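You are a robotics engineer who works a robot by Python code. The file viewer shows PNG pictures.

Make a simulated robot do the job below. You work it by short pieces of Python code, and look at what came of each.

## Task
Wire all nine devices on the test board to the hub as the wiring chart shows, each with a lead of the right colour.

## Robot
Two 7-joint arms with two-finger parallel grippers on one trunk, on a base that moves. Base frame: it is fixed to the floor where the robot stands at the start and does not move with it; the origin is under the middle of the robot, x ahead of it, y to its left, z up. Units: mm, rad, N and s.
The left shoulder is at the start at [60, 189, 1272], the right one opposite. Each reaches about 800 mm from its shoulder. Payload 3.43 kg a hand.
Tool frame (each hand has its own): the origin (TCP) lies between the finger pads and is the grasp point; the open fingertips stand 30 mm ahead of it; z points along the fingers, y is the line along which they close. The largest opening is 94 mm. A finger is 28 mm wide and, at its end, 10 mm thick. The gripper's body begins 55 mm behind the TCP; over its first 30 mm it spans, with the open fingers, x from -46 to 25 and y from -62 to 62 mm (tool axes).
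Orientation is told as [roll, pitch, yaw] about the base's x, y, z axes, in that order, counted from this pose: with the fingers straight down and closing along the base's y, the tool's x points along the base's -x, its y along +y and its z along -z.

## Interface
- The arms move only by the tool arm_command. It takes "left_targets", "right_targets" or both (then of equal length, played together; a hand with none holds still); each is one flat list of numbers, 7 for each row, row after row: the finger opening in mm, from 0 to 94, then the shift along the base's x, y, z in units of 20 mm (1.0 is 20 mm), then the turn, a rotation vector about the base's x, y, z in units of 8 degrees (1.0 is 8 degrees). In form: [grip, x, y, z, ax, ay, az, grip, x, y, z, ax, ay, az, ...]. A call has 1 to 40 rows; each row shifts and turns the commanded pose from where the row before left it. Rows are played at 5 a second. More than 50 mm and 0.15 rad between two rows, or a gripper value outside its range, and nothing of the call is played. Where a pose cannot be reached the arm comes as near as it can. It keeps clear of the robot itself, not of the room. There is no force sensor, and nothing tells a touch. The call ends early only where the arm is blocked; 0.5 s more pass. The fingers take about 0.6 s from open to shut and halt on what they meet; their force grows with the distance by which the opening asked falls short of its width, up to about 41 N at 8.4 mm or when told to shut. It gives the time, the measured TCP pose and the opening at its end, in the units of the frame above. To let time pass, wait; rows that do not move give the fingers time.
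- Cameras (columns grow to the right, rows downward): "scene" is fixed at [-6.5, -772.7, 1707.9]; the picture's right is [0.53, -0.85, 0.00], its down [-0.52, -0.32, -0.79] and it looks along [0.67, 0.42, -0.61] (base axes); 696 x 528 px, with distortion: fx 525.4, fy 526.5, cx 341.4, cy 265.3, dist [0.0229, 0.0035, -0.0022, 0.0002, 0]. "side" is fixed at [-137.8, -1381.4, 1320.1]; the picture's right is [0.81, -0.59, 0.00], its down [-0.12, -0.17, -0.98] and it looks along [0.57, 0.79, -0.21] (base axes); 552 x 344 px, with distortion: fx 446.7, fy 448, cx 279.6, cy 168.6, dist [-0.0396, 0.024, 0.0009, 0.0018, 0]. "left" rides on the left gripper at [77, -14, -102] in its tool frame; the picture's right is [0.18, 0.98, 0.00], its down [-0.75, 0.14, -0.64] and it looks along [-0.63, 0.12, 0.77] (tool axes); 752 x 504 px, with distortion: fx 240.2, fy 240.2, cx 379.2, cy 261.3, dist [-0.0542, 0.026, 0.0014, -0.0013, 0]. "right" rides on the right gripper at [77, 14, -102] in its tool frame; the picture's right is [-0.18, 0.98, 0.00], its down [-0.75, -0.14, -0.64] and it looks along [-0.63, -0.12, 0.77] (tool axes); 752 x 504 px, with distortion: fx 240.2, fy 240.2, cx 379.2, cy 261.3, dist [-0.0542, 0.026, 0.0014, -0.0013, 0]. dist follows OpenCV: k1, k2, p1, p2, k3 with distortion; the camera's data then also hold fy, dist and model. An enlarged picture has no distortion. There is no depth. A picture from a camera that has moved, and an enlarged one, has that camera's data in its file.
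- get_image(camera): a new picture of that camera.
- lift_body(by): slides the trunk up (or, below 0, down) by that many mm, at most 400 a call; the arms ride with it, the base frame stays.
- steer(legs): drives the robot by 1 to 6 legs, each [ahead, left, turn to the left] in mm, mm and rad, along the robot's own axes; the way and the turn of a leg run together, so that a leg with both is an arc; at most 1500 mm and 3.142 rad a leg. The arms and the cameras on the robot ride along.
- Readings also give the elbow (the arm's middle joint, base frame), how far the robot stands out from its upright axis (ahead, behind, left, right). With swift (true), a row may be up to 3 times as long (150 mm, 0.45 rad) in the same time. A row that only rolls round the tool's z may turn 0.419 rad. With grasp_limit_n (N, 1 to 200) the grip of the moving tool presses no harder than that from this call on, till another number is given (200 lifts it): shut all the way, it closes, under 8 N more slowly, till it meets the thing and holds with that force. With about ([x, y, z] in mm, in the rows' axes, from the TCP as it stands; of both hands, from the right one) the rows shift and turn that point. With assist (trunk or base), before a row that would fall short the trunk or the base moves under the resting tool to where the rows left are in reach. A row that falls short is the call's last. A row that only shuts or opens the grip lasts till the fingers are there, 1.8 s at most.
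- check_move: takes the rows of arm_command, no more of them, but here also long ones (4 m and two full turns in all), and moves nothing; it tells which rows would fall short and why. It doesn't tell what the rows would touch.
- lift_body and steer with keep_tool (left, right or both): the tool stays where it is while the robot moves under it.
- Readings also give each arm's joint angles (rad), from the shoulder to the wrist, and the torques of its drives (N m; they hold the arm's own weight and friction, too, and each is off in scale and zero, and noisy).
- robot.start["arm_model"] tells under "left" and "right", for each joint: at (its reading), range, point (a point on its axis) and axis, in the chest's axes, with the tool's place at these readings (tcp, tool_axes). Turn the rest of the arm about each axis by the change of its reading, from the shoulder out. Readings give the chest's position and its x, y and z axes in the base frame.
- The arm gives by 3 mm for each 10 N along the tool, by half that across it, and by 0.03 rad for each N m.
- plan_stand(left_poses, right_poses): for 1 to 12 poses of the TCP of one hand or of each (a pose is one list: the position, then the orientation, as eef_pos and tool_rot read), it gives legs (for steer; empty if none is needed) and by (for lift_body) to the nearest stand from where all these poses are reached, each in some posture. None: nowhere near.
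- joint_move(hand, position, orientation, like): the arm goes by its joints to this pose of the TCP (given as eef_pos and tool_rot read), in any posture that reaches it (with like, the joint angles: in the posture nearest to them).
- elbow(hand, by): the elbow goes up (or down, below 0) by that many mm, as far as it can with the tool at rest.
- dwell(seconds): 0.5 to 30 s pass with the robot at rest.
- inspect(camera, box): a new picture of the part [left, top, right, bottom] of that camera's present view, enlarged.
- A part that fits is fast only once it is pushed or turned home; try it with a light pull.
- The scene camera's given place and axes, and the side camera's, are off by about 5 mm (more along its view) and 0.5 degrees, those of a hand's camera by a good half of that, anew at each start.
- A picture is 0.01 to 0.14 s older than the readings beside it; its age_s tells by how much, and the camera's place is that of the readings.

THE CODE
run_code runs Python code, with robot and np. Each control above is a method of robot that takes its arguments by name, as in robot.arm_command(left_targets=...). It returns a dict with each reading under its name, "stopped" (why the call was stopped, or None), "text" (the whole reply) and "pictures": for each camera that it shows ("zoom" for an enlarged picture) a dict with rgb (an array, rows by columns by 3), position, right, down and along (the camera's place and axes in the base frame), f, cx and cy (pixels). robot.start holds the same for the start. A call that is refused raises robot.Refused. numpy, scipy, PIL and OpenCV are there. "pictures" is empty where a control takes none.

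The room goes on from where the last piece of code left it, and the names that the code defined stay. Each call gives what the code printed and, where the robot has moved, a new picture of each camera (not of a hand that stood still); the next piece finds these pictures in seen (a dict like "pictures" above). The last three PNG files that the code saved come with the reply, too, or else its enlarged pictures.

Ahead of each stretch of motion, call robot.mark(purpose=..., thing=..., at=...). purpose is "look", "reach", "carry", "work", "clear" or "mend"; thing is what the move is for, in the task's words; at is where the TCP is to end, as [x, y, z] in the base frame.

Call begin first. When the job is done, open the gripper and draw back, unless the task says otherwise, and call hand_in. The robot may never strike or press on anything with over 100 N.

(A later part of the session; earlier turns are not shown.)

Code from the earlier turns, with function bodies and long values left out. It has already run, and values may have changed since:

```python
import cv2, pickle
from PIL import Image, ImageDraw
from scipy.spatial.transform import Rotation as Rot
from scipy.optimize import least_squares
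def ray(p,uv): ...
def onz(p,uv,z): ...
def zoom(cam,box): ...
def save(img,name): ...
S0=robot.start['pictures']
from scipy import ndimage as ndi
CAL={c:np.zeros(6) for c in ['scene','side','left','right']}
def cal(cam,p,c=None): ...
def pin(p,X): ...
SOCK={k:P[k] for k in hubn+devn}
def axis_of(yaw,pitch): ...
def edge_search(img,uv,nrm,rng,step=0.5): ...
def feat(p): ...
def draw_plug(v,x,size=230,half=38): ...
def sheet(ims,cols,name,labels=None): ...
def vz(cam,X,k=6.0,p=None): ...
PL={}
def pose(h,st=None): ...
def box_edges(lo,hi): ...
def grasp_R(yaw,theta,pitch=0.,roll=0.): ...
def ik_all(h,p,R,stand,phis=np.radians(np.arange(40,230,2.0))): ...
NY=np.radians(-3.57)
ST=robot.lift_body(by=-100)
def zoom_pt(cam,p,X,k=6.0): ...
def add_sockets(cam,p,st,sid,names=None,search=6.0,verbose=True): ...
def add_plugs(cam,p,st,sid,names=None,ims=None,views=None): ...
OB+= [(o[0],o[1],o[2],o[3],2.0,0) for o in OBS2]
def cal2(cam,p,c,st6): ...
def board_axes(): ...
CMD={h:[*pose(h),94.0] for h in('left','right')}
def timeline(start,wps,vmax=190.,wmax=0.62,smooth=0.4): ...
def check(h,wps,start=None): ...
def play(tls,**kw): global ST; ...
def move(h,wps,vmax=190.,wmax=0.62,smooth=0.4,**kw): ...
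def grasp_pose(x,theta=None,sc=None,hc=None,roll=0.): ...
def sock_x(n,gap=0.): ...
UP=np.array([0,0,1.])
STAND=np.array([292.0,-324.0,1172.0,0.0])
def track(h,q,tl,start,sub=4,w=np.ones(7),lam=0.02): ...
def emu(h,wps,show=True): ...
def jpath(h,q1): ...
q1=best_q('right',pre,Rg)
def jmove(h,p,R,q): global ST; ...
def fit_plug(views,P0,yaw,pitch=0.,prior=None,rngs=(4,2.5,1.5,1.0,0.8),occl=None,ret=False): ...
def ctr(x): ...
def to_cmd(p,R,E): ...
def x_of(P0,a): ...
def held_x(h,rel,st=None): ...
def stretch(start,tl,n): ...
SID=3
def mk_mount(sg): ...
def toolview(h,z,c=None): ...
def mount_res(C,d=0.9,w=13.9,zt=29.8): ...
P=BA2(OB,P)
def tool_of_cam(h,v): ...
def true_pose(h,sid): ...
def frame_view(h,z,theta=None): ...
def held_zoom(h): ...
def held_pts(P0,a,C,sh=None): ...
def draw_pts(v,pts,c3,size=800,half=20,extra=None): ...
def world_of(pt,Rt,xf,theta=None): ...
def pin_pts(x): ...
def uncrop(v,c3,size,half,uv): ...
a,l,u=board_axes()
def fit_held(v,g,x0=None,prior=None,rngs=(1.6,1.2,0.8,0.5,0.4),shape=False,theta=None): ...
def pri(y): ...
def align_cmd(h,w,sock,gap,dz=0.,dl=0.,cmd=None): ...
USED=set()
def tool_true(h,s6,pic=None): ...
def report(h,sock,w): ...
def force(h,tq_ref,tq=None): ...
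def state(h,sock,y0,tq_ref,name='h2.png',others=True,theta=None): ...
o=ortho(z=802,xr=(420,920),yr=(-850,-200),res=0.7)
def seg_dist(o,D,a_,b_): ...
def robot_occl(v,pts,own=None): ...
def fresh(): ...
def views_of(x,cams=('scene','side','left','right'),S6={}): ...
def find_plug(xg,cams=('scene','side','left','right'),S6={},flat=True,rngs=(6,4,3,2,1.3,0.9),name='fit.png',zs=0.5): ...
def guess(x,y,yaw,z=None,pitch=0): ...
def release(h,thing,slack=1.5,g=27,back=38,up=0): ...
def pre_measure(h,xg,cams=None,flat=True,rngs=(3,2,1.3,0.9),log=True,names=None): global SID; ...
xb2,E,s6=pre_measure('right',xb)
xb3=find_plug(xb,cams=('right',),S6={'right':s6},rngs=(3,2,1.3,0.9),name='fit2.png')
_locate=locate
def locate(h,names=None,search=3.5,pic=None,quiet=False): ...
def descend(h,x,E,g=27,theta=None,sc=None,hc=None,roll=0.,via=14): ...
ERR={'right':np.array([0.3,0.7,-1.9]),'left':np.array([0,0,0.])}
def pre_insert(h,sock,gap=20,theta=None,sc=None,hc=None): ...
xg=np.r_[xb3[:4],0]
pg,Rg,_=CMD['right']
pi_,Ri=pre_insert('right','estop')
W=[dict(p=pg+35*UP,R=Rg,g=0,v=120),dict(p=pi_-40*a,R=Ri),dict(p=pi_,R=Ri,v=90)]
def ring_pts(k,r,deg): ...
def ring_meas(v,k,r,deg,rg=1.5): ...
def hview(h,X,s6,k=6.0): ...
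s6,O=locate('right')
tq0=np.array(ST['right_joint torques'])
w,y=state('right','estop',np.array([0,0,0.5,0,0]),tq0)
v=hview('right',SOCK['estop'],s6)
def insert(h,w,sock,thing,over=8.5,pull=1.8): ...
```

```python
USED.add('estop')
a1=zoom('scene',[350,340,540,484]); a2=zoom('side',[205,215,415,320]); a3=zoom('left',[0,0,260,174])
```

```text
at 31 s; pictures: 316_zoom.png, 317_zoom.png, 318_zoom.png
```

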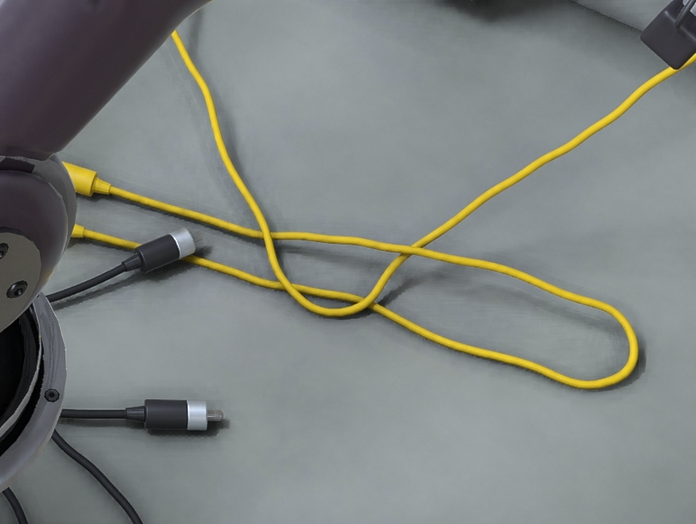

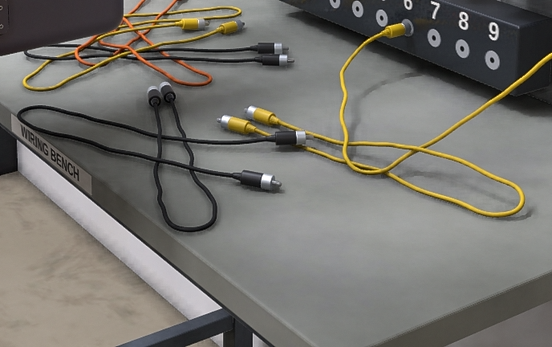

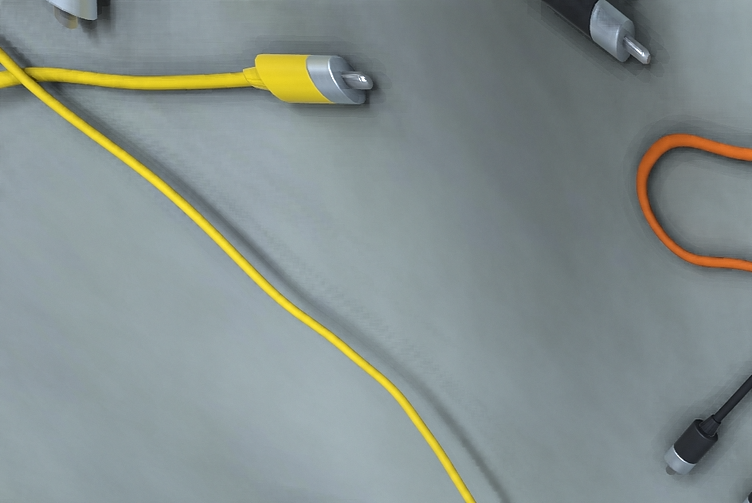

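```python
def cmask(rgb,col):
    hsv=cv2.cvtColor(rgb,cv2.COLOR_RGB2HSV).astype(int); H,S_,V=hsv[...,0],hsv[...,1],hsv[...,2]
    if col=='Y': return (H>=19)&(H<=34)&(S_>110)&(V>60)
    if col=='O': return (H>=4)&(H<=17)&(S_>120)&(V>70)
    return (V<75)&(S_<90)
def depth_hits(v1,uv,v2,col,zr=(797,1000)):
    zs=np.arange(zr[0],zr[1],0.5); d=ray(v1,uv); X=v1['position']+np.outer((zs-v1['position'][2])/d[2],d)
    m=cmask(v2['rgb'],col); u=np.round(pin(v2,X)).astype(int); H,W=m.shape
    ok=(u[:,0]>=0)&(u[:,0]<W)&(u[:,1]>=0)&(u[:,1]<H); hit=np.zeros(len(zs),bool); hit[ok]=m[u[ok,1],u[ok,0]]
    lab,n=ndi.label(hit); return [np.round(X[lab==i+1].mean(0)).tolist() for i in range(n)]
A1,A2=cal('scene',a1),cal('side',a2)
for uv in[(180,42),(212,110),(240,185),(268,240),(290,288),(335,311),(385,280),(450,224),(520,176),(600,125),(660,78)]: print(uv,depth_hits(A1,uv,A2,'Y'))
fresh(); s6L,O=locate('left')
vL=hview('left',np.array([672,-280,800.]),s6L,4); vS=vz('side',np.array([672,-280,800.]),6)
save(vL['rgb'],'b1.png'); save(vS['rgb'],'b2.png')
m=cmask(vL['rgb'],'O'); yy,xx=np.nonzero(m); Wp=onz(vL,np.c_[xx,yy],800.4)
for y0 in(-250,-270,-285): 
    s_=Wp[np.abs(Wp[:,1]-y0)<0.5][:,0]; print(y0,s_[s_<672].mean(),s_[s_>672].mean())
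for x0 in(660,666,672,678,684):
    s_=Wp[(np.abs(Wp[:,0]-x0)<0.5)&(Wp[:,1]<-280)][:,1]; print(x0,s_.min(),s_.max())
```

```text
(180, 42) [[767.0, -442.0, 832.0]]
(212, 110) [[733.0, -480.0, 824.0]]
(240, 185) [[711.0, -512.0, 800.0], [699.0, -516.0, 814.0]]
(268, 240) [[674.0, -546.0, 811.0]]
(290, 288) [[652.0, -570.0, 809.0], [636.0, -575.0, 831.0]]
(335, 311) [[656.0, -596.0, 803.0], [650.0, -597.0, 810.0], [648.0, -598.0, 814.0], [626.0, -604.0, 844.0], [613.0, -607.0, 862.0], [604.0, -610.0, 874.0]]
(385, 280) [[683.0, -613.0, 812.0], [663.0, -618.0, 837.0], [660.0, -618.0, 842.0], [583.0, -636.0, 942.0]]
(450, 224) [[743.0, -629.0, 806.0], [719.0, -634.0, 836.0], [604.0, -656.0, 974.0]]
(520, 176) [[745.0, -660.0, 866.0]]
(600, 125) [[770.0, -690.0, 902.0]]
(660, 78) [[790.0, -710.0, 932.0]]
left holes ['p2', 'p3', 'p4', 'p5', 'p7', 'p8', 'p9', 'vacuum', 'receiver', 'horn'] max res 0.9 off [ 0.54  0.7  -1.36]
-250 649.2166885165424 692.9951259787605
-270 649.0616870156744 695.0801575422198
-285 655.9007450353714 691.151644716885
660 -291.93348528678985 -285.74227886002996
666 -295.24721301497186 -290.2668914248611
672 -296.6673092600504 -292.36646859290886
678 -296.5462233458533 -291.69644183521467
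684 -294.31110884551026 -288.6837203999065
at 31 s; pictures: b1.png, b2.png
```

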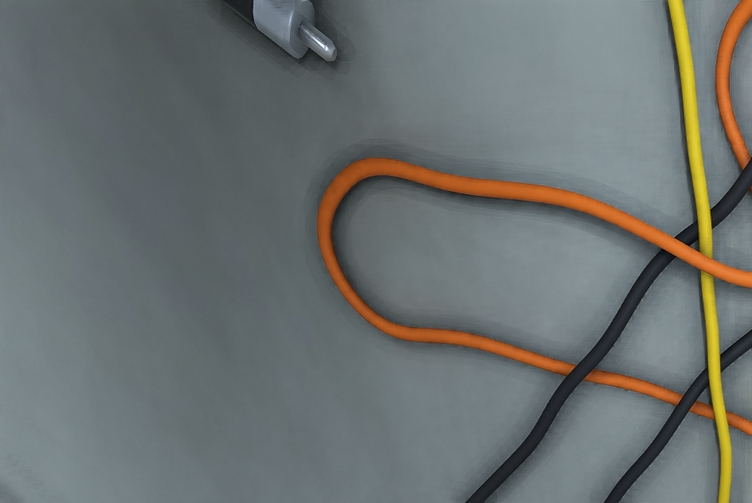

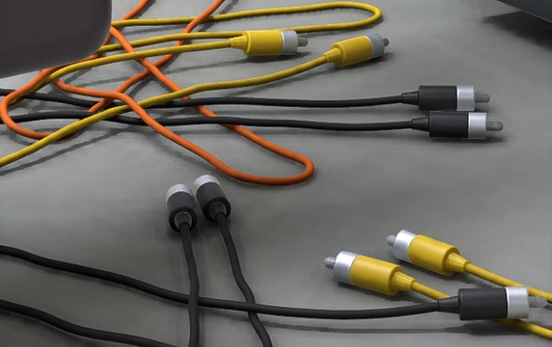

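```python
release('right','yellow lead at the emergency stop',slack=1.2,back=45)
Rv=grasp_R(np.radians(-3),0.0); pb=np.array([674,-294.3,829.2])
Rl=Rot.from_euler('x',np.radians(-20)).as_matrix()@grasp_R(np.radians(0),0.0)
W=[dict(p=pb+45*UP,R=Rv),dict(p=pb,R=Rv),dict(p=pb+[0,-60,25],R=Rv),dict(p=np.array([700,-590,885.]),R=Rl),dict(p=np.array([700,-590,862.]),R=Rl)]
print(check('left',W)); emu('left',W)
```

```text
r t=32.2 rows=6 at [ 831.6 -740.5 1032.2] err [ 0.6 -0.3 -1.3] rot [ 0.12 -0.12  0.03] grip 27.0 q [ 0.56  0.59  0.2   1.73 -1.52 -0.31  1.12]
every row is in reach
    [-0.46  0.77  0.28  1.87 -0.    0.23  0.41  0.    0.  ] phi 167
    [-0.46  0.9   0.3   1.79 -0.    0.15  0.41  0.    0.  ] phi 171
    [-0.6   0.89  0.24  1.73  0.    0.28  0.55  0.    0.  ] phi 164
    [-0.84  1.2   0.03  1.15  0.46  0.54  0.46  0.    0.  ] phi 137
    [-0.84  1.25  0.04  1.12  0.48  0.52  0.44  0.07  0.  ] phi 138
at 32 s; pictures: scene, right, side
```

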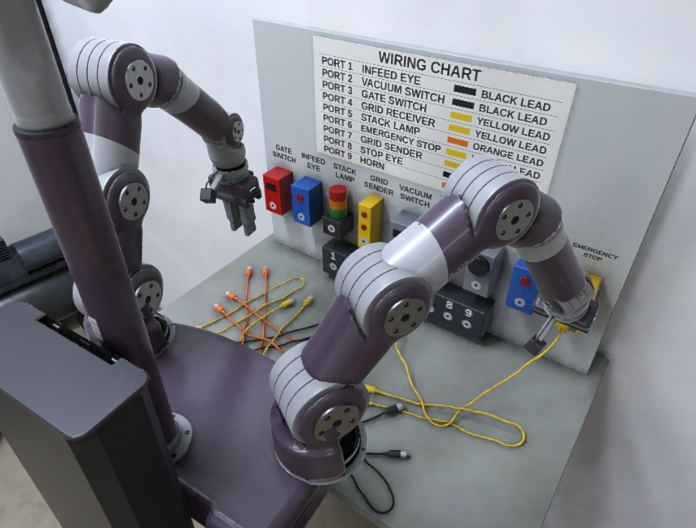

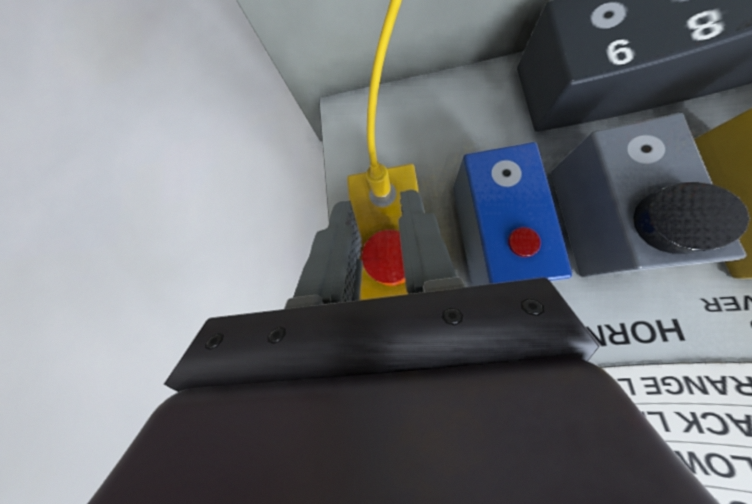

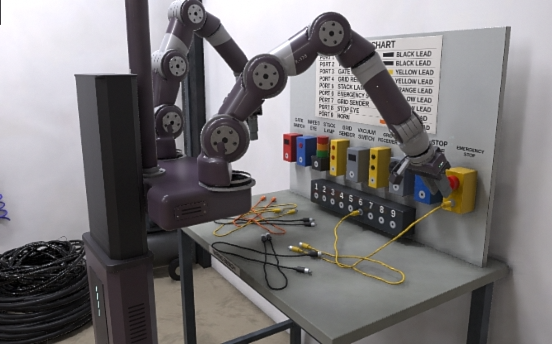

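```python
def seated(socks,cams=('scene','side','left','right'),S6={},name='seat.png'):
    ims=[];lab=[]
    for k in socks:
        x=sock_x(k); V=views_of(x,cams,S6)
        if not V: print(k,'not seen'); continue
        a,l,u=board_axes()
        y,q=fit_plug(V,x[:3],x[3],0,prior=lambda y:np.array([((y[:3]-x[:3])@l)/0.5,(y[2]-x[2])/0.5,(y[3]-NY)/0.02,y[4]/0.02]),rngs=(2.5,1.5,1,0.8),occl=lambda v,p:robot_occl(v,p,own=v['cam']),ret=True)
        print(k,'gap %.2f'%(-(y[:3]-x[:3])@a),np.degrees([y[3]-NY,y[4]]),q,[v['cam'] for v in V])
        ims+=[draw_plug(v,x,300,34) for v in V]; lab+=[k+' '+v['cam'] for v in V]
    if ims: sheet(ims,min(len(ims),4),name,lab)
fresh(); s6,O=locate('right'); s6L,O=locate('left')
seated(['estop','p6'],S6={'right':s6,'left':s6L})
robot.mark(purpose='reach',thing='orange lead, by its bend',at=[float(v) for v in pb])
move('left',[dict(p=pb+45*UP+[1.5,-2.5,0],R=Rv,g=22)])
```

```text
right holes ['p9', 'horn', 'stopeye'] max res 0.6 off [ 0.24 -0.63  0.55]
left holes ['p2', 'p3', 'p4', 'p5', 'p7', 'p8', 'p9', 'vacuum', 'receiver', 'horn'] max res 0.9 off [ 0.58  0.73 -1.3 ]
estop gap 0.21 [-0.08  0.93] (108, 0.83) ['side', 'right']
p6 gap -0.41 [0.15 0.71] (101, 0.99) ['side', 'left']
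l t=35.6 rows=11 at [ 674.5 -295.5  876.3] err [-1.   1.3  2.1] rot [ 0.24  0.16 -0.15] grip 22.4 q [-0.46  0.74  0.3   1.86 -0.01  0.23  0.42]
at 36 s; pictures: scene, left, side, seat.png
```

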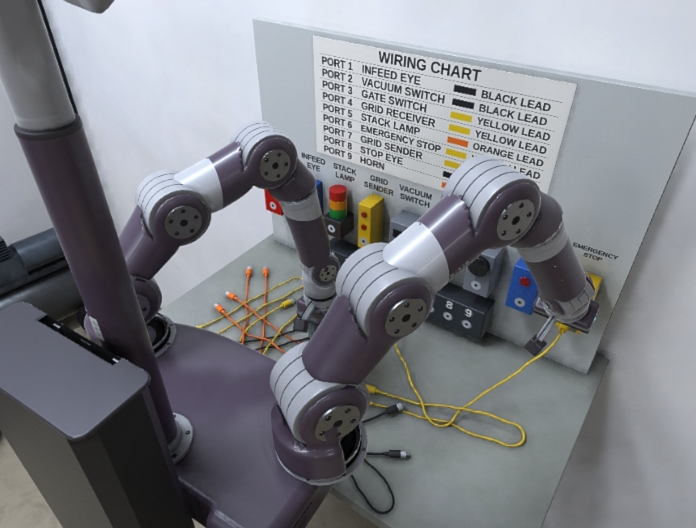

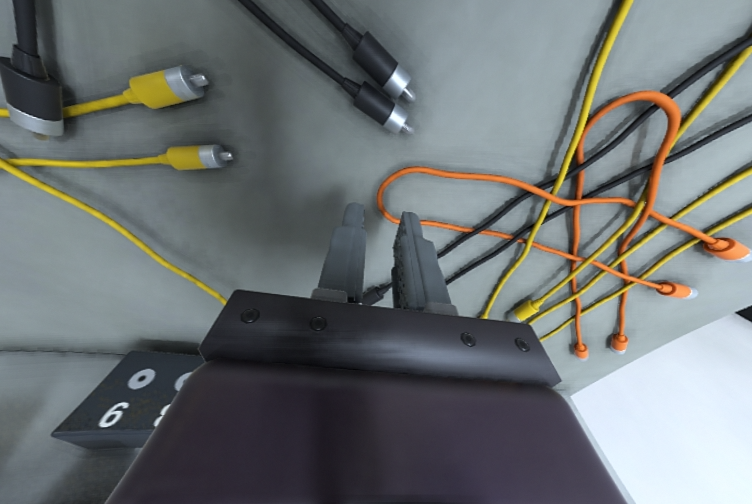

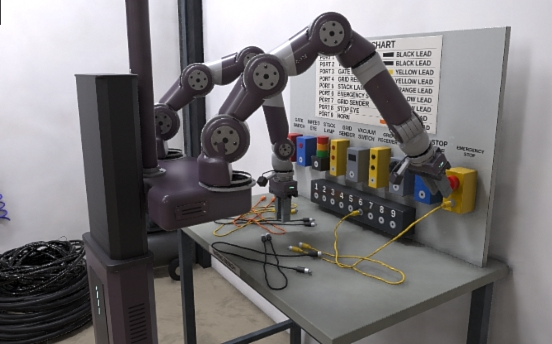

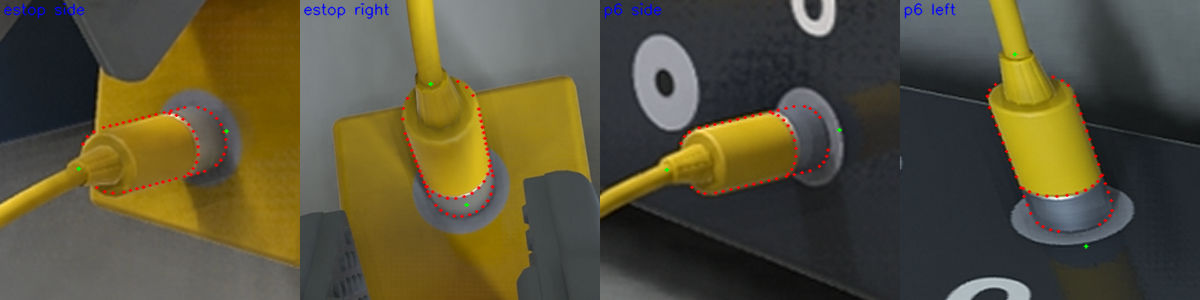

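```python
def gap_rel(v,k):
    """collar gap measured against the socket's own ring in the same picture"""
    a,l,u=board_axes(); X0=SOCK[k].copy(); C=v['position']; x=sock_x(k)
    deg=np.arange(0,360,6.); sh=np.zeros(3)
    try:
        for rg in(1.5,1.0,0.6):
            SOCK[k]=X0+sh; pts,_=ring_pts(k,11.1,deg)
            D=pts-C; t=np.linspace(0.7,1,80); Q=C+t[None,:,None]*D[:,None,:]-SOCK[k]; s_=Q@a; r_=np.linalg.norm(Q-s_[...,None]*a,axis=2)
            hid=((r_<8.6)&(s_>-33)&(s_<0.1)).any(1)|robot_occl(v,pts,own=v.get('cam'))
            d,g_,tg,nr,sc_=ring_meas(v,k,11.1,deg,rg); ok=~hid&(g_>0.8)
            s=least_squares(lambda y:((pin(v,pts+y[0]*l+y[1]*u)-tg)*nr).sum(1)[ok]/sc_/0.15,np.zeros(2),loss='cauchy'); sh=sh+s.x[0]*l+s.x[1]*u
    finally: SOCK[k]=X0
    x[:3]+=sh
    y,q=fit_plug([v],x[:3],x[3],0,prior=lambda y:np.array([((y[:3]-x[:3])@l)/0.03,(y[2]-x[2])/0.03,(y[3]-NY)/0.015,y[4]/0.015]),rngs=(2,1.5,1,0.7),occl=lambda v,p:robot_occl(v,p,own=v.get('cam')),ret=True)
    return round(float(-(y[:3]-x[:3])@a),2),np.round([sh@l,sh@u],2).tolist(),int(ok.sum()),q,np.round(np.degrees([y[3]-NY,y[4]]),1).tolist()
fresh(); s6,O=locate('right')
for k in('estop','p6'):
    for v in views_of(sock_x(k),('scene','side','right'),{'right':s6}): print(k,v['cam'],gap_rel(v,k))
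for n in PL: PL[n][:3]=P[n]+16*axis_of(PL[n][3],PL[n][4])
SID+=1; n0=len(OB); ims=[]
add_sockets('left',seen['left'],ST,SID,names=['p9']); add_plugs('left',seen['left'],ST,SID,names=['K2a','K2b','O2a','O1a','O1b','Y4a'],ims=ims)
sheet([i[1] for i in ims],6,'fit.png',[i[0] for i in ims])
```

```text
right holes ['p9', 'horn', 'stopeye'] max res 0.4 off [ 0.15 -0.64  0.55]
estop side (0.92, [-0.34, 0.18], 43, (54, 0.93), [0.1, 1.2])
estop right (0.62, [-0.05, 0.36], 41, (54, 0.74), [-0.5, 0.9])
p6 side (0.4, [-0.77, 0.35], 43, (51, 1.0), [-0.4, 0.6])
left {}
left {'K2a': [1.0, 1.0, 1.6], 'K2b': [-2.6, -0.6, 0.2], 'O2a': [1.6, 0.9, 1.8], 'O1a': [-2.6, 0.7, -0.5], 'O1b': [-0.9, 0.0, 0.9]}
at 36 s; pictures: fit.png
```

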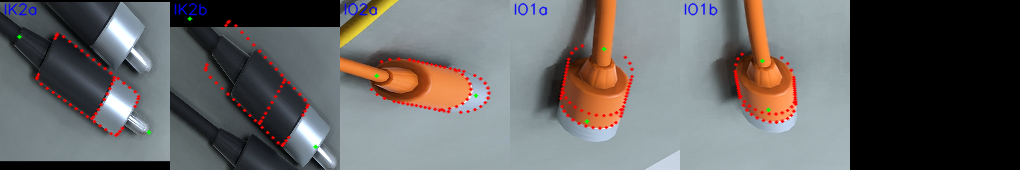

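```python
del OB[n0:]
s6L,O=locate('left',names=['p9'])
ptL,RtL=tool_true('left',s6L); print(ptL-CMD['left'][0],pose('left')[0]-CMD['left'][0],np.degrees(Rot.from_matrix(RtL@CMD['left'][1].T).as_rotvec()))
def finger_pts(p,R,g):
    E=box_edges([-14,g,3],[14,g+10,30])+box_edges([-14,-g-10,3],[14,-g,30])
    return np.array([p+R@(a_*(1-t)+b_*t) for a_,b_ in E for t in np.linspace(0,1,7)])
vS=vz('side',ptL-[0,0,30]); save(draw_pts(vS,finger_pts(ptL,RtL,11.2),ptL-[0,0,25],800,45),'b2.png')
vL=hview('left',np.array([672,-285,800.]),s6L,3); save(vL['rgb'],'b1.png')
m=cmask(vL['rgb'],'O'); yy,xx=np.nonzero(m); Wp=onz(vL,np.c_[xx,yy],800.4)
for x0 in(660,666,672,678,684):
    s_=Wp[(np.abs(Wp[:,0]-x0)<0.5)&(Wp[:,1]<-280)][:,1]; print(x0,s_.min(),s_.max())
for y0 in(-270,-280): 
    s_=Wp[np.abs(Wp[:,1]-y0)<0.5][:,0]; print(y0,s_[s_<672].mean(),s_[s_>672].mean())
x_=find_plug(PL['K2a'],cams=('left','side'),S6={'left':s6L},flat=False,rngs=(4,3,2,1.3,.9))
```

```text
left holes [] max res None off [0. 0. 0.]
[0.11 2.86 3.85] [-1.   1.3  2.1] [ 0.3   0.15 -0.17]
660 -289.1290750008589 -282.15718374708433
666 -293.3594321390951 -288.06416701141796
672 -295.265482333502 -290.9395191418852
678 -295.40691971724544 -291.15534107943216
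684 -293.84812708847267 -288.9035001926679
code57:14: RuntimeWarning: Mean of empty slice.
  s_=Wp[np.abs(Wp[:,1]-y0)<0.5][:,0]; print(y0,s_[s_<672].mean(),s_[s_>672].mean())
numpy/_core/_methods.py:144: RuntimeWarning: invalid value encountered in scalar divide
  ret = ret.dtype.type(ret / rcount)
-270 651.341449507448 nan
-280 655.1765741051527 695.4097972049144
plug front [ 621.89 -285.72  804.9 ] centre [ 615.19 -300.25  804.78] yaw/pitch [65.25  0.44] (104, 0.87) ['left', 'side']
at 36 s; pictures: b2.png, b1.png, fit.png
```

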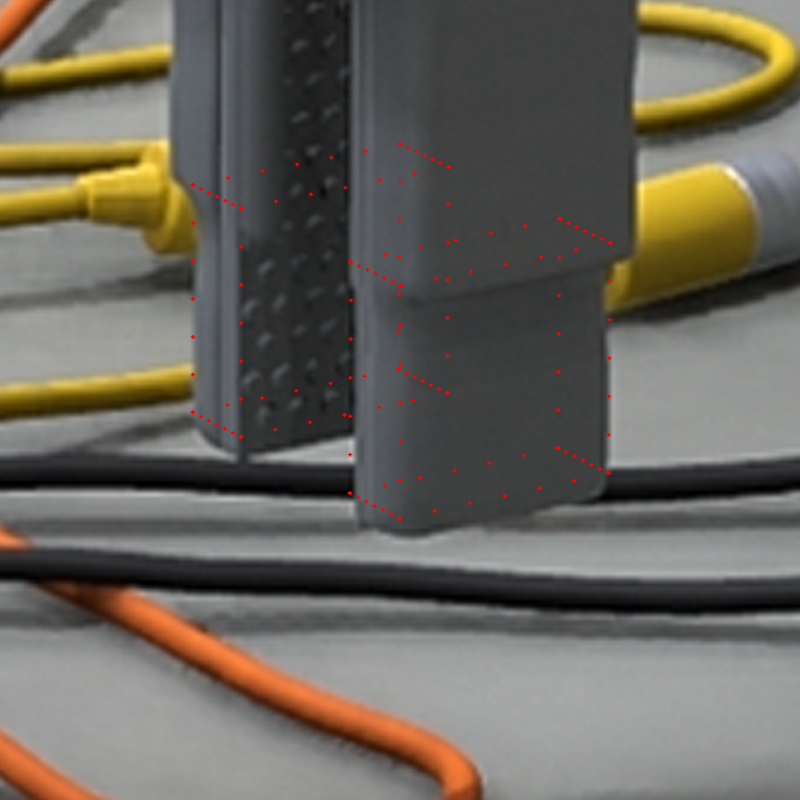

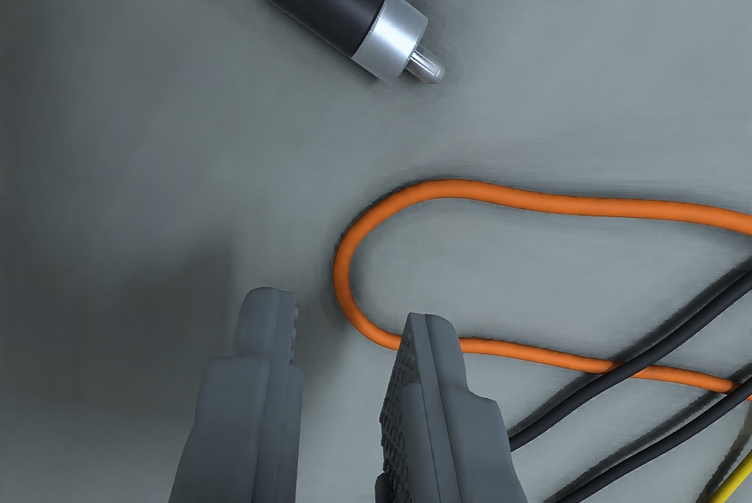

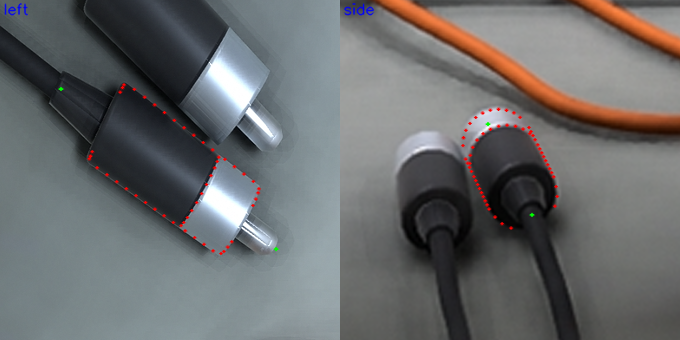

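```python
ERR['left']=np.array([-0.8,2.0,0.9])
pb=np.array([674.5,-294.0,828.9])-ERR['left']
tl=timeline(CMD['left'],[dict(p=pb+14*UP,v=90),dict(p=pb,v=50)],smooth=0.25)+[(pb,Rv,0.)]
play({'left':tl})
if 0.8<ST['left_grip_width']<8:
    Rm=Rot.from_euler('x',np.radians(-8)).as_matrix()@Rv
    robot.mark(purpose='work',thing='orange lead, drawn out of the heap',at=[700.,-585.,880.])
    move('left',[dict(p=pb+[0,-25,14],g=0,v=80),dict(p=np.array([686,-465,872.]),R=Rm,v=110)])
```

```text
l t=37.6 rows=6 at [ 673.  -293.7  830.6] err [-2.3  2.3  2.6] rot [ 0.24  0.16 -0.15] grip 3.1 q [-0.46  0.87  0.34  1.78 -0.01  0.15  0.42]
STOPPED: stopped in row 6 (left hand): the arm was blocked; the commanded pose is now the measured one | 
l t=40.5 rows=11 at [ 684.3 -462.7  874.4] err [-1.7  2.3  2.4] rot [-0.04 -0.15 -0.01] grip 3.1 q [-0.73  0.94  0.21  1.51  0.26  0.4   0.44]
at 41 s; pictures: scene, left, side
```

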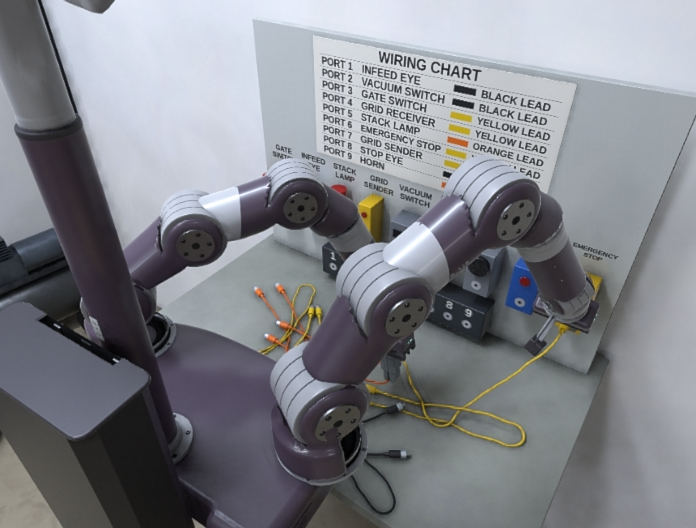

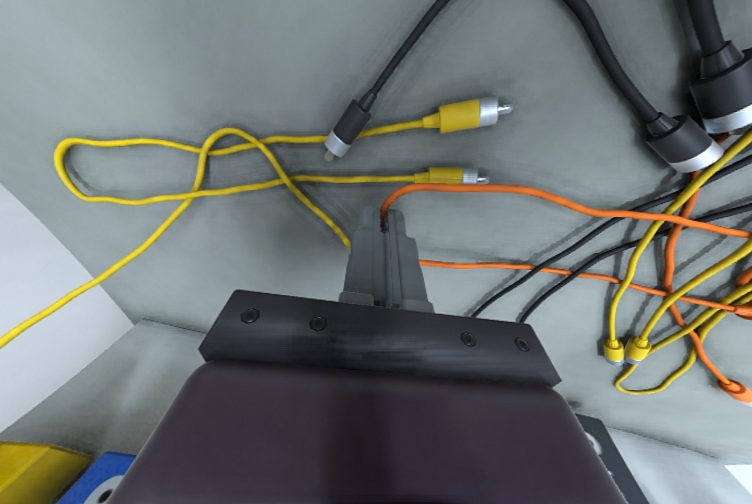

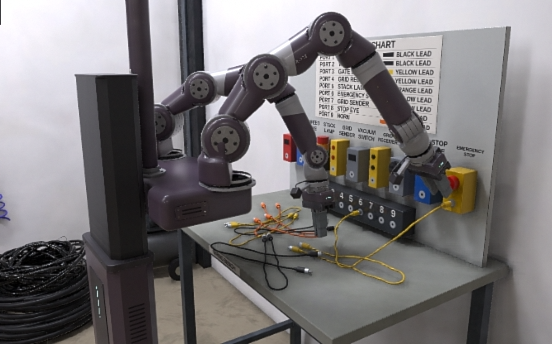

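```python
c1=zoom('scene',[225,265,341,365]); c2=zoom('left',[470,60,752,410]); c3=zoom('side',[205,190,325,265])
```

```text
at 45 s; pictures: 377_zoom.png, 378_zoom.png, 379_zoom.png
```

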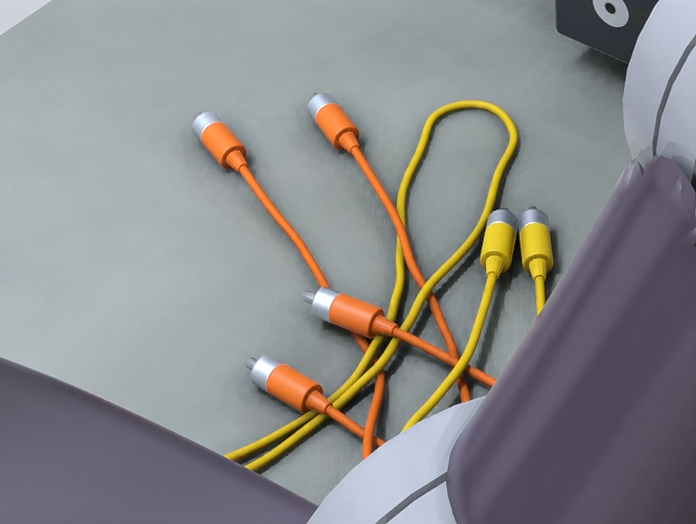

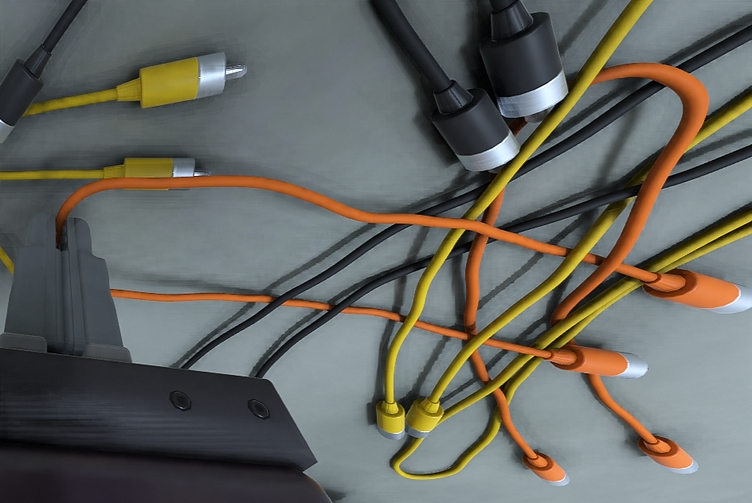

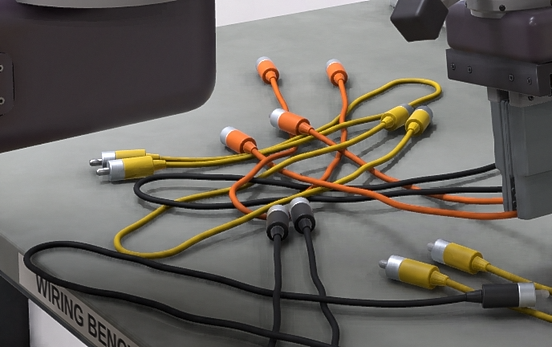

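```python
ERR['left']=np.array([-1.3,2.1,0.8])
pd=np.array([710,-455,832.5])-ERR['left']
robot.mark(purpose='carry',thing='orange lead, bend laid down for the other hand',at=[float(v) for v in pd])
tl=timeline(CMD['left'],[dict(p=pd+18*UP,R=Rv,v=90),dict(p=pd,v=60)],smooth=0.3)+[(pd,Rv,20.)]
play({'left':tl})
pw=np.array([655,-200,925.])
robot.mark(purpose='reach',thing='heap of leads, to hold it',at=[650.,-210.,835.])
move('left',[dict(p=pd+55*UP,g=20,v=130),dict(p=pw,R=Rv,g=50)])
```

```text
l t=46.5 rows=6 at [ 708.8 -453.5  833.1] err [-2.5  3.6  1.4] rot [ 0.29 -0.02 -0.15] grip 20.2 q [-0.73  1.13  0.14  1.31 -0.01  0.55  0.68]
l t=49.5 rows=12 at [ 654.  -196.8  927.2] err [-1.   3.2  2.2] rot [-0.11  0.12 -0.21] grip 49.0 q [-0.2   0.48  0.39  2.07  0.01  0.21  0.13]
at 50 s; pictures: scene, left, side
```

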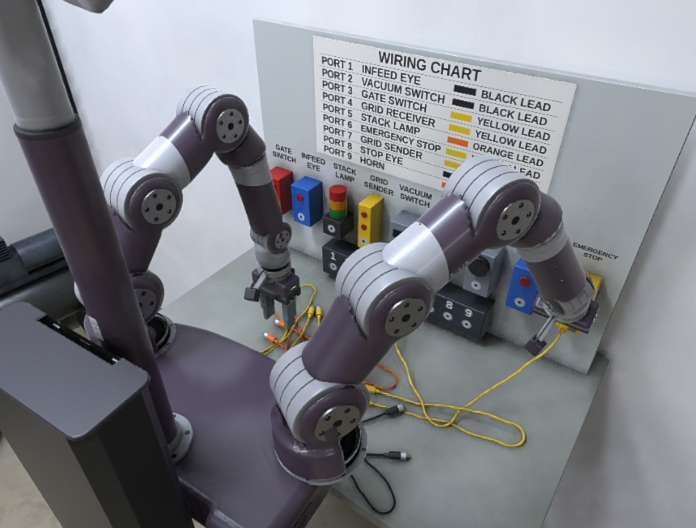

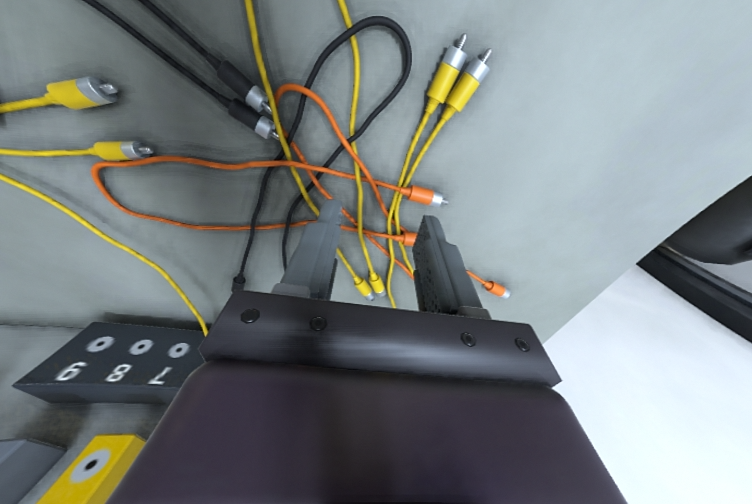

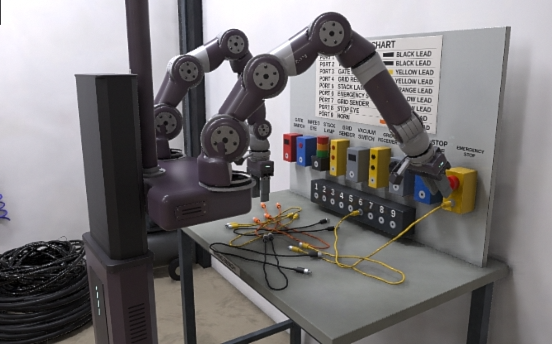

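```python
def ortho2(cam,z=803.,xr=(480,900),yr=(-500,60),res=0.5,k=2.5,name='ortho.png',s6=None,marks=None,grid=50):
    pic=seen[cam] if cam in('left','right') else S0[cam]
    xs=np.arange(xr[1],xr[0],-res); ys=np.arange(yr[1],yr[0],-res)
    XX,YY=np.meshgrid(xs,ys,indexing='ij'); W=np.c_[XX.ravel(),YY.ravel(),np.full(XX.size,z)]
    out=np.zeros(XX.shape+(3,),np.uint8); done=np.zeros(XX.shape,bool)
    p0=cal2(cam,pic,CAL[cam],s6); h,w=pic['rgb'].shape[:2]; front=(W-p0['position'])@p0['along']>10
    uv=pin(p0,W); ok=front&(uv[:,0]>-15)&(uv[:,0]<w+15)&(uv[:,1]>-15)&(uv[:,1]<h+15)
    lo=np.maximum(uv[ok].min(0),0); hi=np.minimum(uv[ok].max(0),[w,h]); bw,bh=w/k,h/k
    for l_ in np.linspace(min(lo[0],w-bw),max(hi[0]-bw,0),max(1,int(np.ceil((hi[0]-lo[0])/(bw*0.85))))):
        for t in np.linspace(min(lo[1],h-bh),max(hi[1]-bh,0),max(1,int(np.ceil((hi[1]-lo[1])/(bh*0.85))))):
            zz=zoom(cam,[l_,t,l_+bw,t+bh]); zz.update({k_:pic[k_] for k_ in('position','right','down','along')})
            q=cal2(cam,zz,CAL[cam],s6); u=pin(q,W).reshape(XX.shape+(2,)).astype(np.float32); H_,W_=q['rgb'].shape[:2]
            m=(u[...,0]>=0)&(u[...,0]<=W_-1)&(u[...,1]>=0)&(u[...,1]<=H_-1)&~done&front.reshape(XX.shape)
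            im=cv2.remap(q['rgb'],u[...,0],u[...,1],cv2.INTER_LINEAR); out[m]=im[m]; done|=m
    im=Image.fromarray(out); d=ImageDraw.Draw(im)
    for x in range(int(np.ceil(xr[0]/grid))*grid,int(xr[1]),grid):
        r=(xr[1]-x)/res; d.text((2,r-5),str(x),fill=(255,0,0))
        for y in range(int(np.ceil(yr[0]/grid))*grid,int(yr[1]),grid):
            c=(yr[1]-y)/res; d.line([(c-3,r),(c+3,r)],fill=(255,0,0)); d.line([(c,r-3),(c,r+3)],fill=(255,0,0))
    for y in range(int(np.ceil(yr[0]/grid))*grid,int(yr[1]),grid):
        c=(yr[1]-y)/res; d.text((c-10,2),str(y),fill=(255,0,0))
    if marks is not None:
        for X in marks: c,r=(yr[1]-X[1])/res,(xr[1]-X[0])/res; d.ellipse([c-1.5,r-1.5,c+1.5,r+1.5],fill=(0,0,255))
    im.save(name)
s6L,O=locate('left'); ptL,RtL=tool_true('left',s6L); print(ptL-CMD['left'][0])
ortho2('left',z=806,s6=s6L,xr=(500,880),yr=(-500,40),res=0.42)
c1=zoom('left',[215,40,475,280]); save(c1['rgb'],'c1.png')
c3=zoom('side',[215,195,345,277]); save(c3['rgb'],'c3.png')
```

```text
left holes ['p8', 'p9'] max res 0.3 off [-0.3   0.57 -1.56]
[-1.1   3.87  0.95]
at 53 s; pictures: ortho.png, c1.png, c3.png
```

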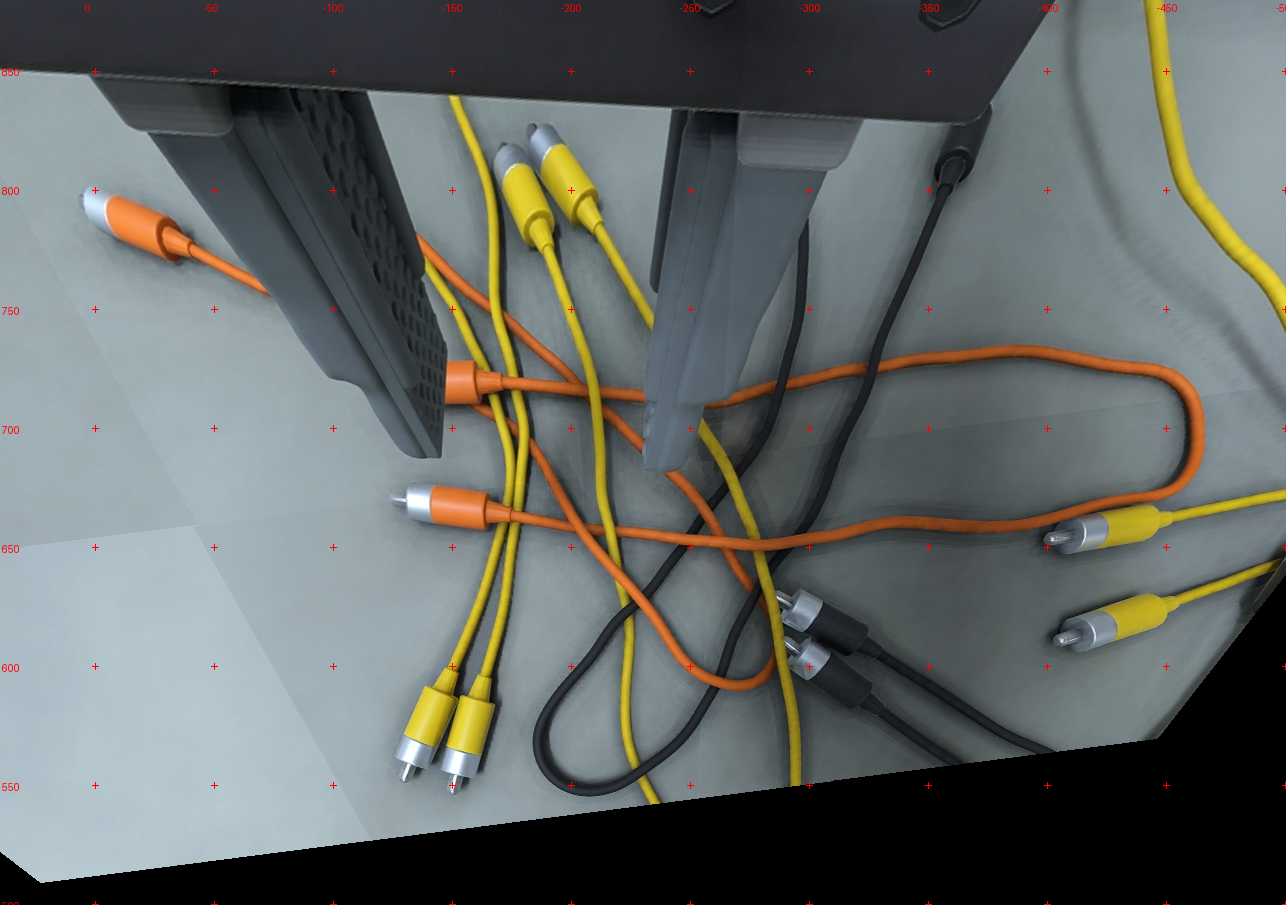

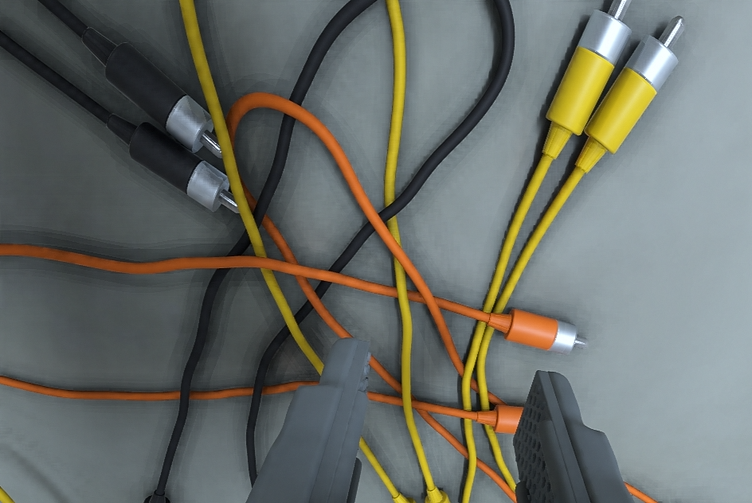

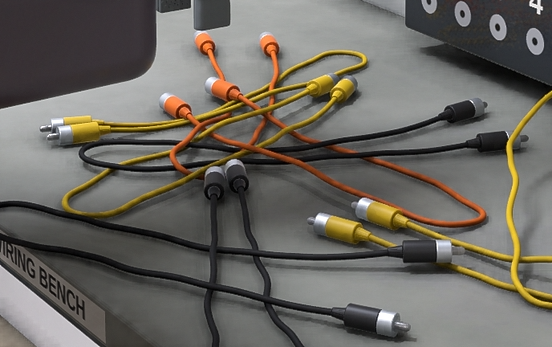

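```python
vL=hview('left',np.array([680,-212,808.]),s6L,5); vS=vz('side',np.array([680,-212,808.]),6); vC=vz('scene',np.array([680,-212,808.]),6)
def strand(vA,vB,col,pts,z0=806):
    m=cmask(vA['rgb'],col); yy,xx=np.nonzero(m); Wp=onz(vA,np.c_[xx,yy],z0); out=[]
    for x0,y0 in pts:
        s_=(np.abs(Wp[:,0]-x0)<1)&(np.abs(Wp[:,1]-y0)<5)
        if not s_.any(): out.append(None); continue
        uv=np.array([xx[s_].mean(),yy[s_].mean()]); print((x0,y0),depth_hits2(vA,uv,vB,col))
def depth_hits2(v1,uv,v2,col,zr=(797,830)):
    zs=np.arange(zr[0],zr[1],0.1); d=ray(v1,uv); X=v1['position']+np.outer((zs-v1['position'][2])/d[2],d)
    m=cmask(v2['rgb'],col); u=np.round(pin(v2,X)).astype(int); H,W=m.shape
    ok=(u[:,0]>=0)&(u[:,0]<W)&(u[:,1]>=0)&(u[:,1]<H); hit=np.zeros(len(zs),bool); hit[ok]=m[u[ok,1],u[ok,0]]
    lab,n=ndi.label(hit); return [np.round(X[lab==i+1].mean(0),1).tolist() for i in range(n)]
strand(vL,vS,'Y',[(645,-219),(668,-214),(678,-212),(688,-212),(698,-212),(730,-206)])
print('O1b'); strand(vL,vS,'O',[(700,-222),(690,-232),(670,-252)])
print('O1a'); strand(vL,vS,'O',[(670,-195),(685,-186),(648,-209)])
save(vL['rgb'],'c1.png'); save(cv2.resize(vS['rgb'],None,fx=2,fy=2,interpolation=cv2.INTER_CUBIC),'c3.png')
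vB=hview('left',np.array([700,-455,801.]),s6L,5); m=cmask(vB['rgb'],'O'); yy,xx=np.nonzero(m); Wp=onz(vB,np.c_[xx,yy],800.5)
vC=vz('scene',np.array([700,-455,801.]),6); m=cmask(vC['rgb'],'O'); yy,xx=np.nonzero(m); Wq=onz(vC,np.c_[xx,yy],800.5)
for x0 in(685,695,705,715):
    print(x0,[np.round(W_[(np.abs(W_[:,0]-x0)<0.7)&(W_[:,1]<-445)][:,1].mean(),1) for W_ in(Wp,Wq)])
```

```text
(645, -219) [[646.2, -219.0, 802.6], [645.3, -218.8, 805.4]]
(668, -214) [[667.0, -213.3, 808.5], [662.2, -213.0, 819.7]]
(678, -212) [[676.4, -212.1, 809.4], [671.4, -211.8, 820.1]]
(688, -212) [[686.2, -211.9, 809.6], [681.1, -211.7, 819.5], [678.8, -211.6, 823.8]]
(698, -212) [[695.9, -211.2, 809.7], [689.8, -211.0, 820.6]]
(730, -206) [[727.9, -205.9, 809.0], [719.1, -206.0, 821.5], [715.5, -206.0, 826.7]]
O1b
(700, -222) [[701.8, -222.5, 802.8], [688.7, -220.9, 825.8]]
(690, -232) [[693.1, -229.2, 801.2]]
(670, -252) [[673.9, -254.6, 797.1], [671.8, -253.6, 802.0]]
O1a
(670, -195) [[669.8, -196.4, 806.4]]
(685, -186) [[686.5, -188.0, 803.0]]
(648, -209) [[644.1, -211.0, 817.8]]
685 [np.float64(-465.6), np.float64(-458.7)]
695 [np.float64(-468.7), np.float64(-464.9)]
705 [np.float64(-469.1), np.float64(-466.9)]
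715 [np.float64(-467.1), np.float64(-466.2)]
at 53 s; pictures: c1.png, c3.png
```

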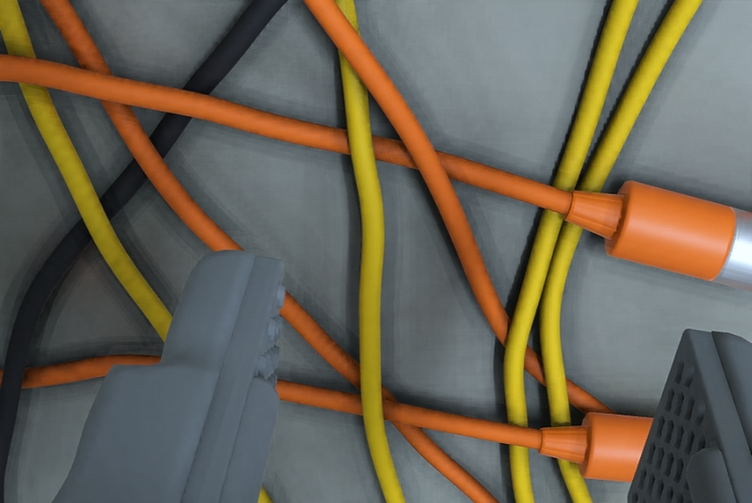

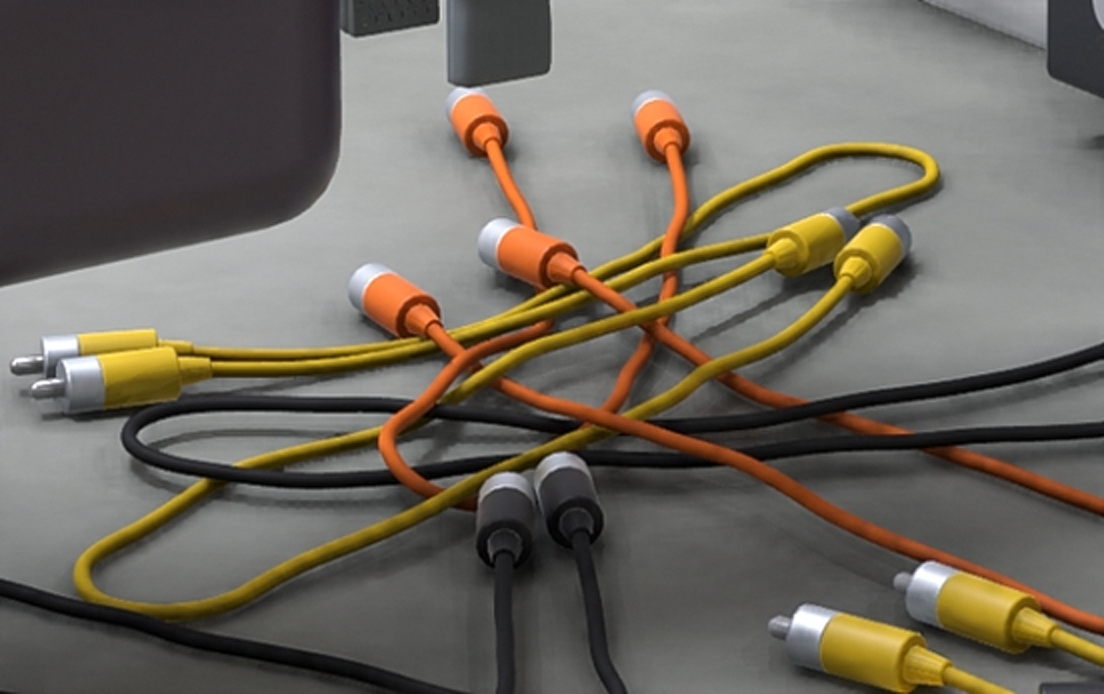

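```python
ERR['left']=np.array([-1.2,3.3,0.7])
Rv0=grasp_R(0,0.0)
pbR=np.array([706,-466.5,831.3]); pre=pbR+45*UP
Q=ik_all('right',pre,Rv0,STAND); Q=Q[(Q[:,5]>0)&(np.abs(Q[:,4])<0.5)&(Q[:,2]>-0.1)]; print(np.round(Q[::3],2))
q1=Q[np.argmin(np.abs(Q[:,2]-0.45)),:7]; print(q1); jpath('right',q1)
o=track('right',q1,[(pbR,Rv0,0),(pbR+[-5,-60,20],Rv0,0),(np.array([670,-700,880.]),Rv0,0)],[pre,Rv0]); print(o)
```

```text
Traceback (most recent call last):
  File "code63", line 5, in <module>
    Q=ik_all('right',pre,Rv0,STAND); Q=Q[(Q[:,5]>0)&(np.abs(Q[:,4])<0.5)&(Q[:,2]>-0.1)]; print(np.round(Q[::3],2))
  File "code18", line 16, in ik_all
    b=sg*np.arccos(cc); q3=b-A2
                           ~^~~
TypeError: unsupported operand type(s) for -: 'float' and 'dict'
at 53 s; pictures: none, as the robot has not moved
```

```python
L2=np.hypot(158.7,34.55); A2=np.arctan2(34.55,158.7)
Q=ik_all('right',pre,Rv0,STAND); Q=Q[(Q[:,5]>0)&(np.abs(Q[:,4])<0.5)&(Q[:,2]>-0.1)]; print(np.round(Q[::3],2))
q1=Q[np.argmin(np.abs(Q[:,2]-0.45)),:7]; print(q1); jpath('right',q1)
o=track('right',q1,[(pbR,Rv0,0),(pbR+[-5,-60,20],Rv0,0),(np.array([670,-700,880.]),Rv0,0)],[pre,Rv0]); print(o)
```

```text
[[-0.13  0.08  1.65  0.76  0.    0.66  0.13  0.01]
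 [-0.13  0.17  1.42  1.    0.    0.56  0.13  0.24]
 [-0.13  0.29  1.16  1.24  0.    0.45  0.13  0.5 ]
 [-0.13  0.46  0.85  1.49  0.    0.35  0.13  0.61]
 [-0.13  0.69  0.42  1.79  0.    0.24  0.13  0.72]]
[-0.13  0.69  0.42  1.79  0.    0.24  0.13]
  tcp [ 830. -739. 1036.] cam [ 706. -731. 1064.] wrist [ 698. -730. 1193.] elbow [ 541. -632. 1392.]
  tcp [ 840. -699. 1010.] cam [ 717. -688. 1044.] wrist [ 716. -687. 1172.] elbow [ 560. -612. 1383.]
  tcp [ 836. -656.  980.] cam [ 717. -644. 1025.] wrist [ 726. -641. 1153.] elbow [ 576. -589. 1374.]
  tcp [ 820. -610.  950.] cam [ 707. -598. 1008.] wrist [ 731. -596. 1134.] elbow [ 589. -564. 1365.]
  tcp [ 792. -563.  921.] cam [ 687. -553.  994.] wrist [ 728. -551. 1116.] elbow [ 599. -537. 1355.]
  tcp [ 753. -515.  896.] cam [ 661. -509.  984.] wrist [ 720. -507. 1098.] elbow [ 605. -509. 1345.]
  tcp [ 706. -466.  876.] cam [ 629. -466.  978.] wrist [ 706. -466. 1081.] elbow [ 607. -479. 1335.]
[[-0.13  0.82  0.44  1.71  0.    0.17  0.13  0.    0.  ]
 [ 0.04  0.74  0.45  1.77 -0.    0.18 -0.04  0.    0.  ]
 [ 0.53  0.71  0.39  1.75 -0.    0.29 -0.53  0.    0.  ]]
at 53 s; pictures: none, as the robot has not moved
```

```python
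robot.mark(purpose='reach',thing='orange lead, by its bend',at=[float(v) for v in pbR])
jmove('right',pre,Rv0,q1)
fresh()
s6,O=locate('right'); ptR,RtR=tool_true('right',s6); print(ptR-CMD['right'][0])
vB=hview('right',np.array([700,-455,801.]),s6,3); save(vB['rgb'],'c1.png')
m=cmask(vB['rgb'],'O'); yy,xx=np.nonzero(m); Wp=onz(vB,np.c_[xx,yy],800.8)
for x0 in(685,695,705,715,722): print(x0,np.round(Wp[(np.abs(Wp[:,0]-x0)<0.7)&(Wp[:,1]<-445)][:,1].mean(),1))
vS=vz('side',ptR-[0,0,40]); save(draw_pts(vS,finger_pts(ptR,RtR,13.5),ptR-[0,0,45],800,60),'b2.png')
```

```text
None |  t 55.3 err [ 0.  -1.3 -0.7] [-0.11  0.11  0.23] q [-0.13  0.71  0.38  1.82 -0.01  0.23  0.14]
right holes ['p1'] max res 0.0 off [ 0.2  -0.22 -0.05]
[ 1.57 -0.45 -1.84]
685 -461.6
695 -466.3
705 -467.6
715 -466.5
722 -462.6
at 55 s; pictures: scene, right, side, c1.png, b2.png
```

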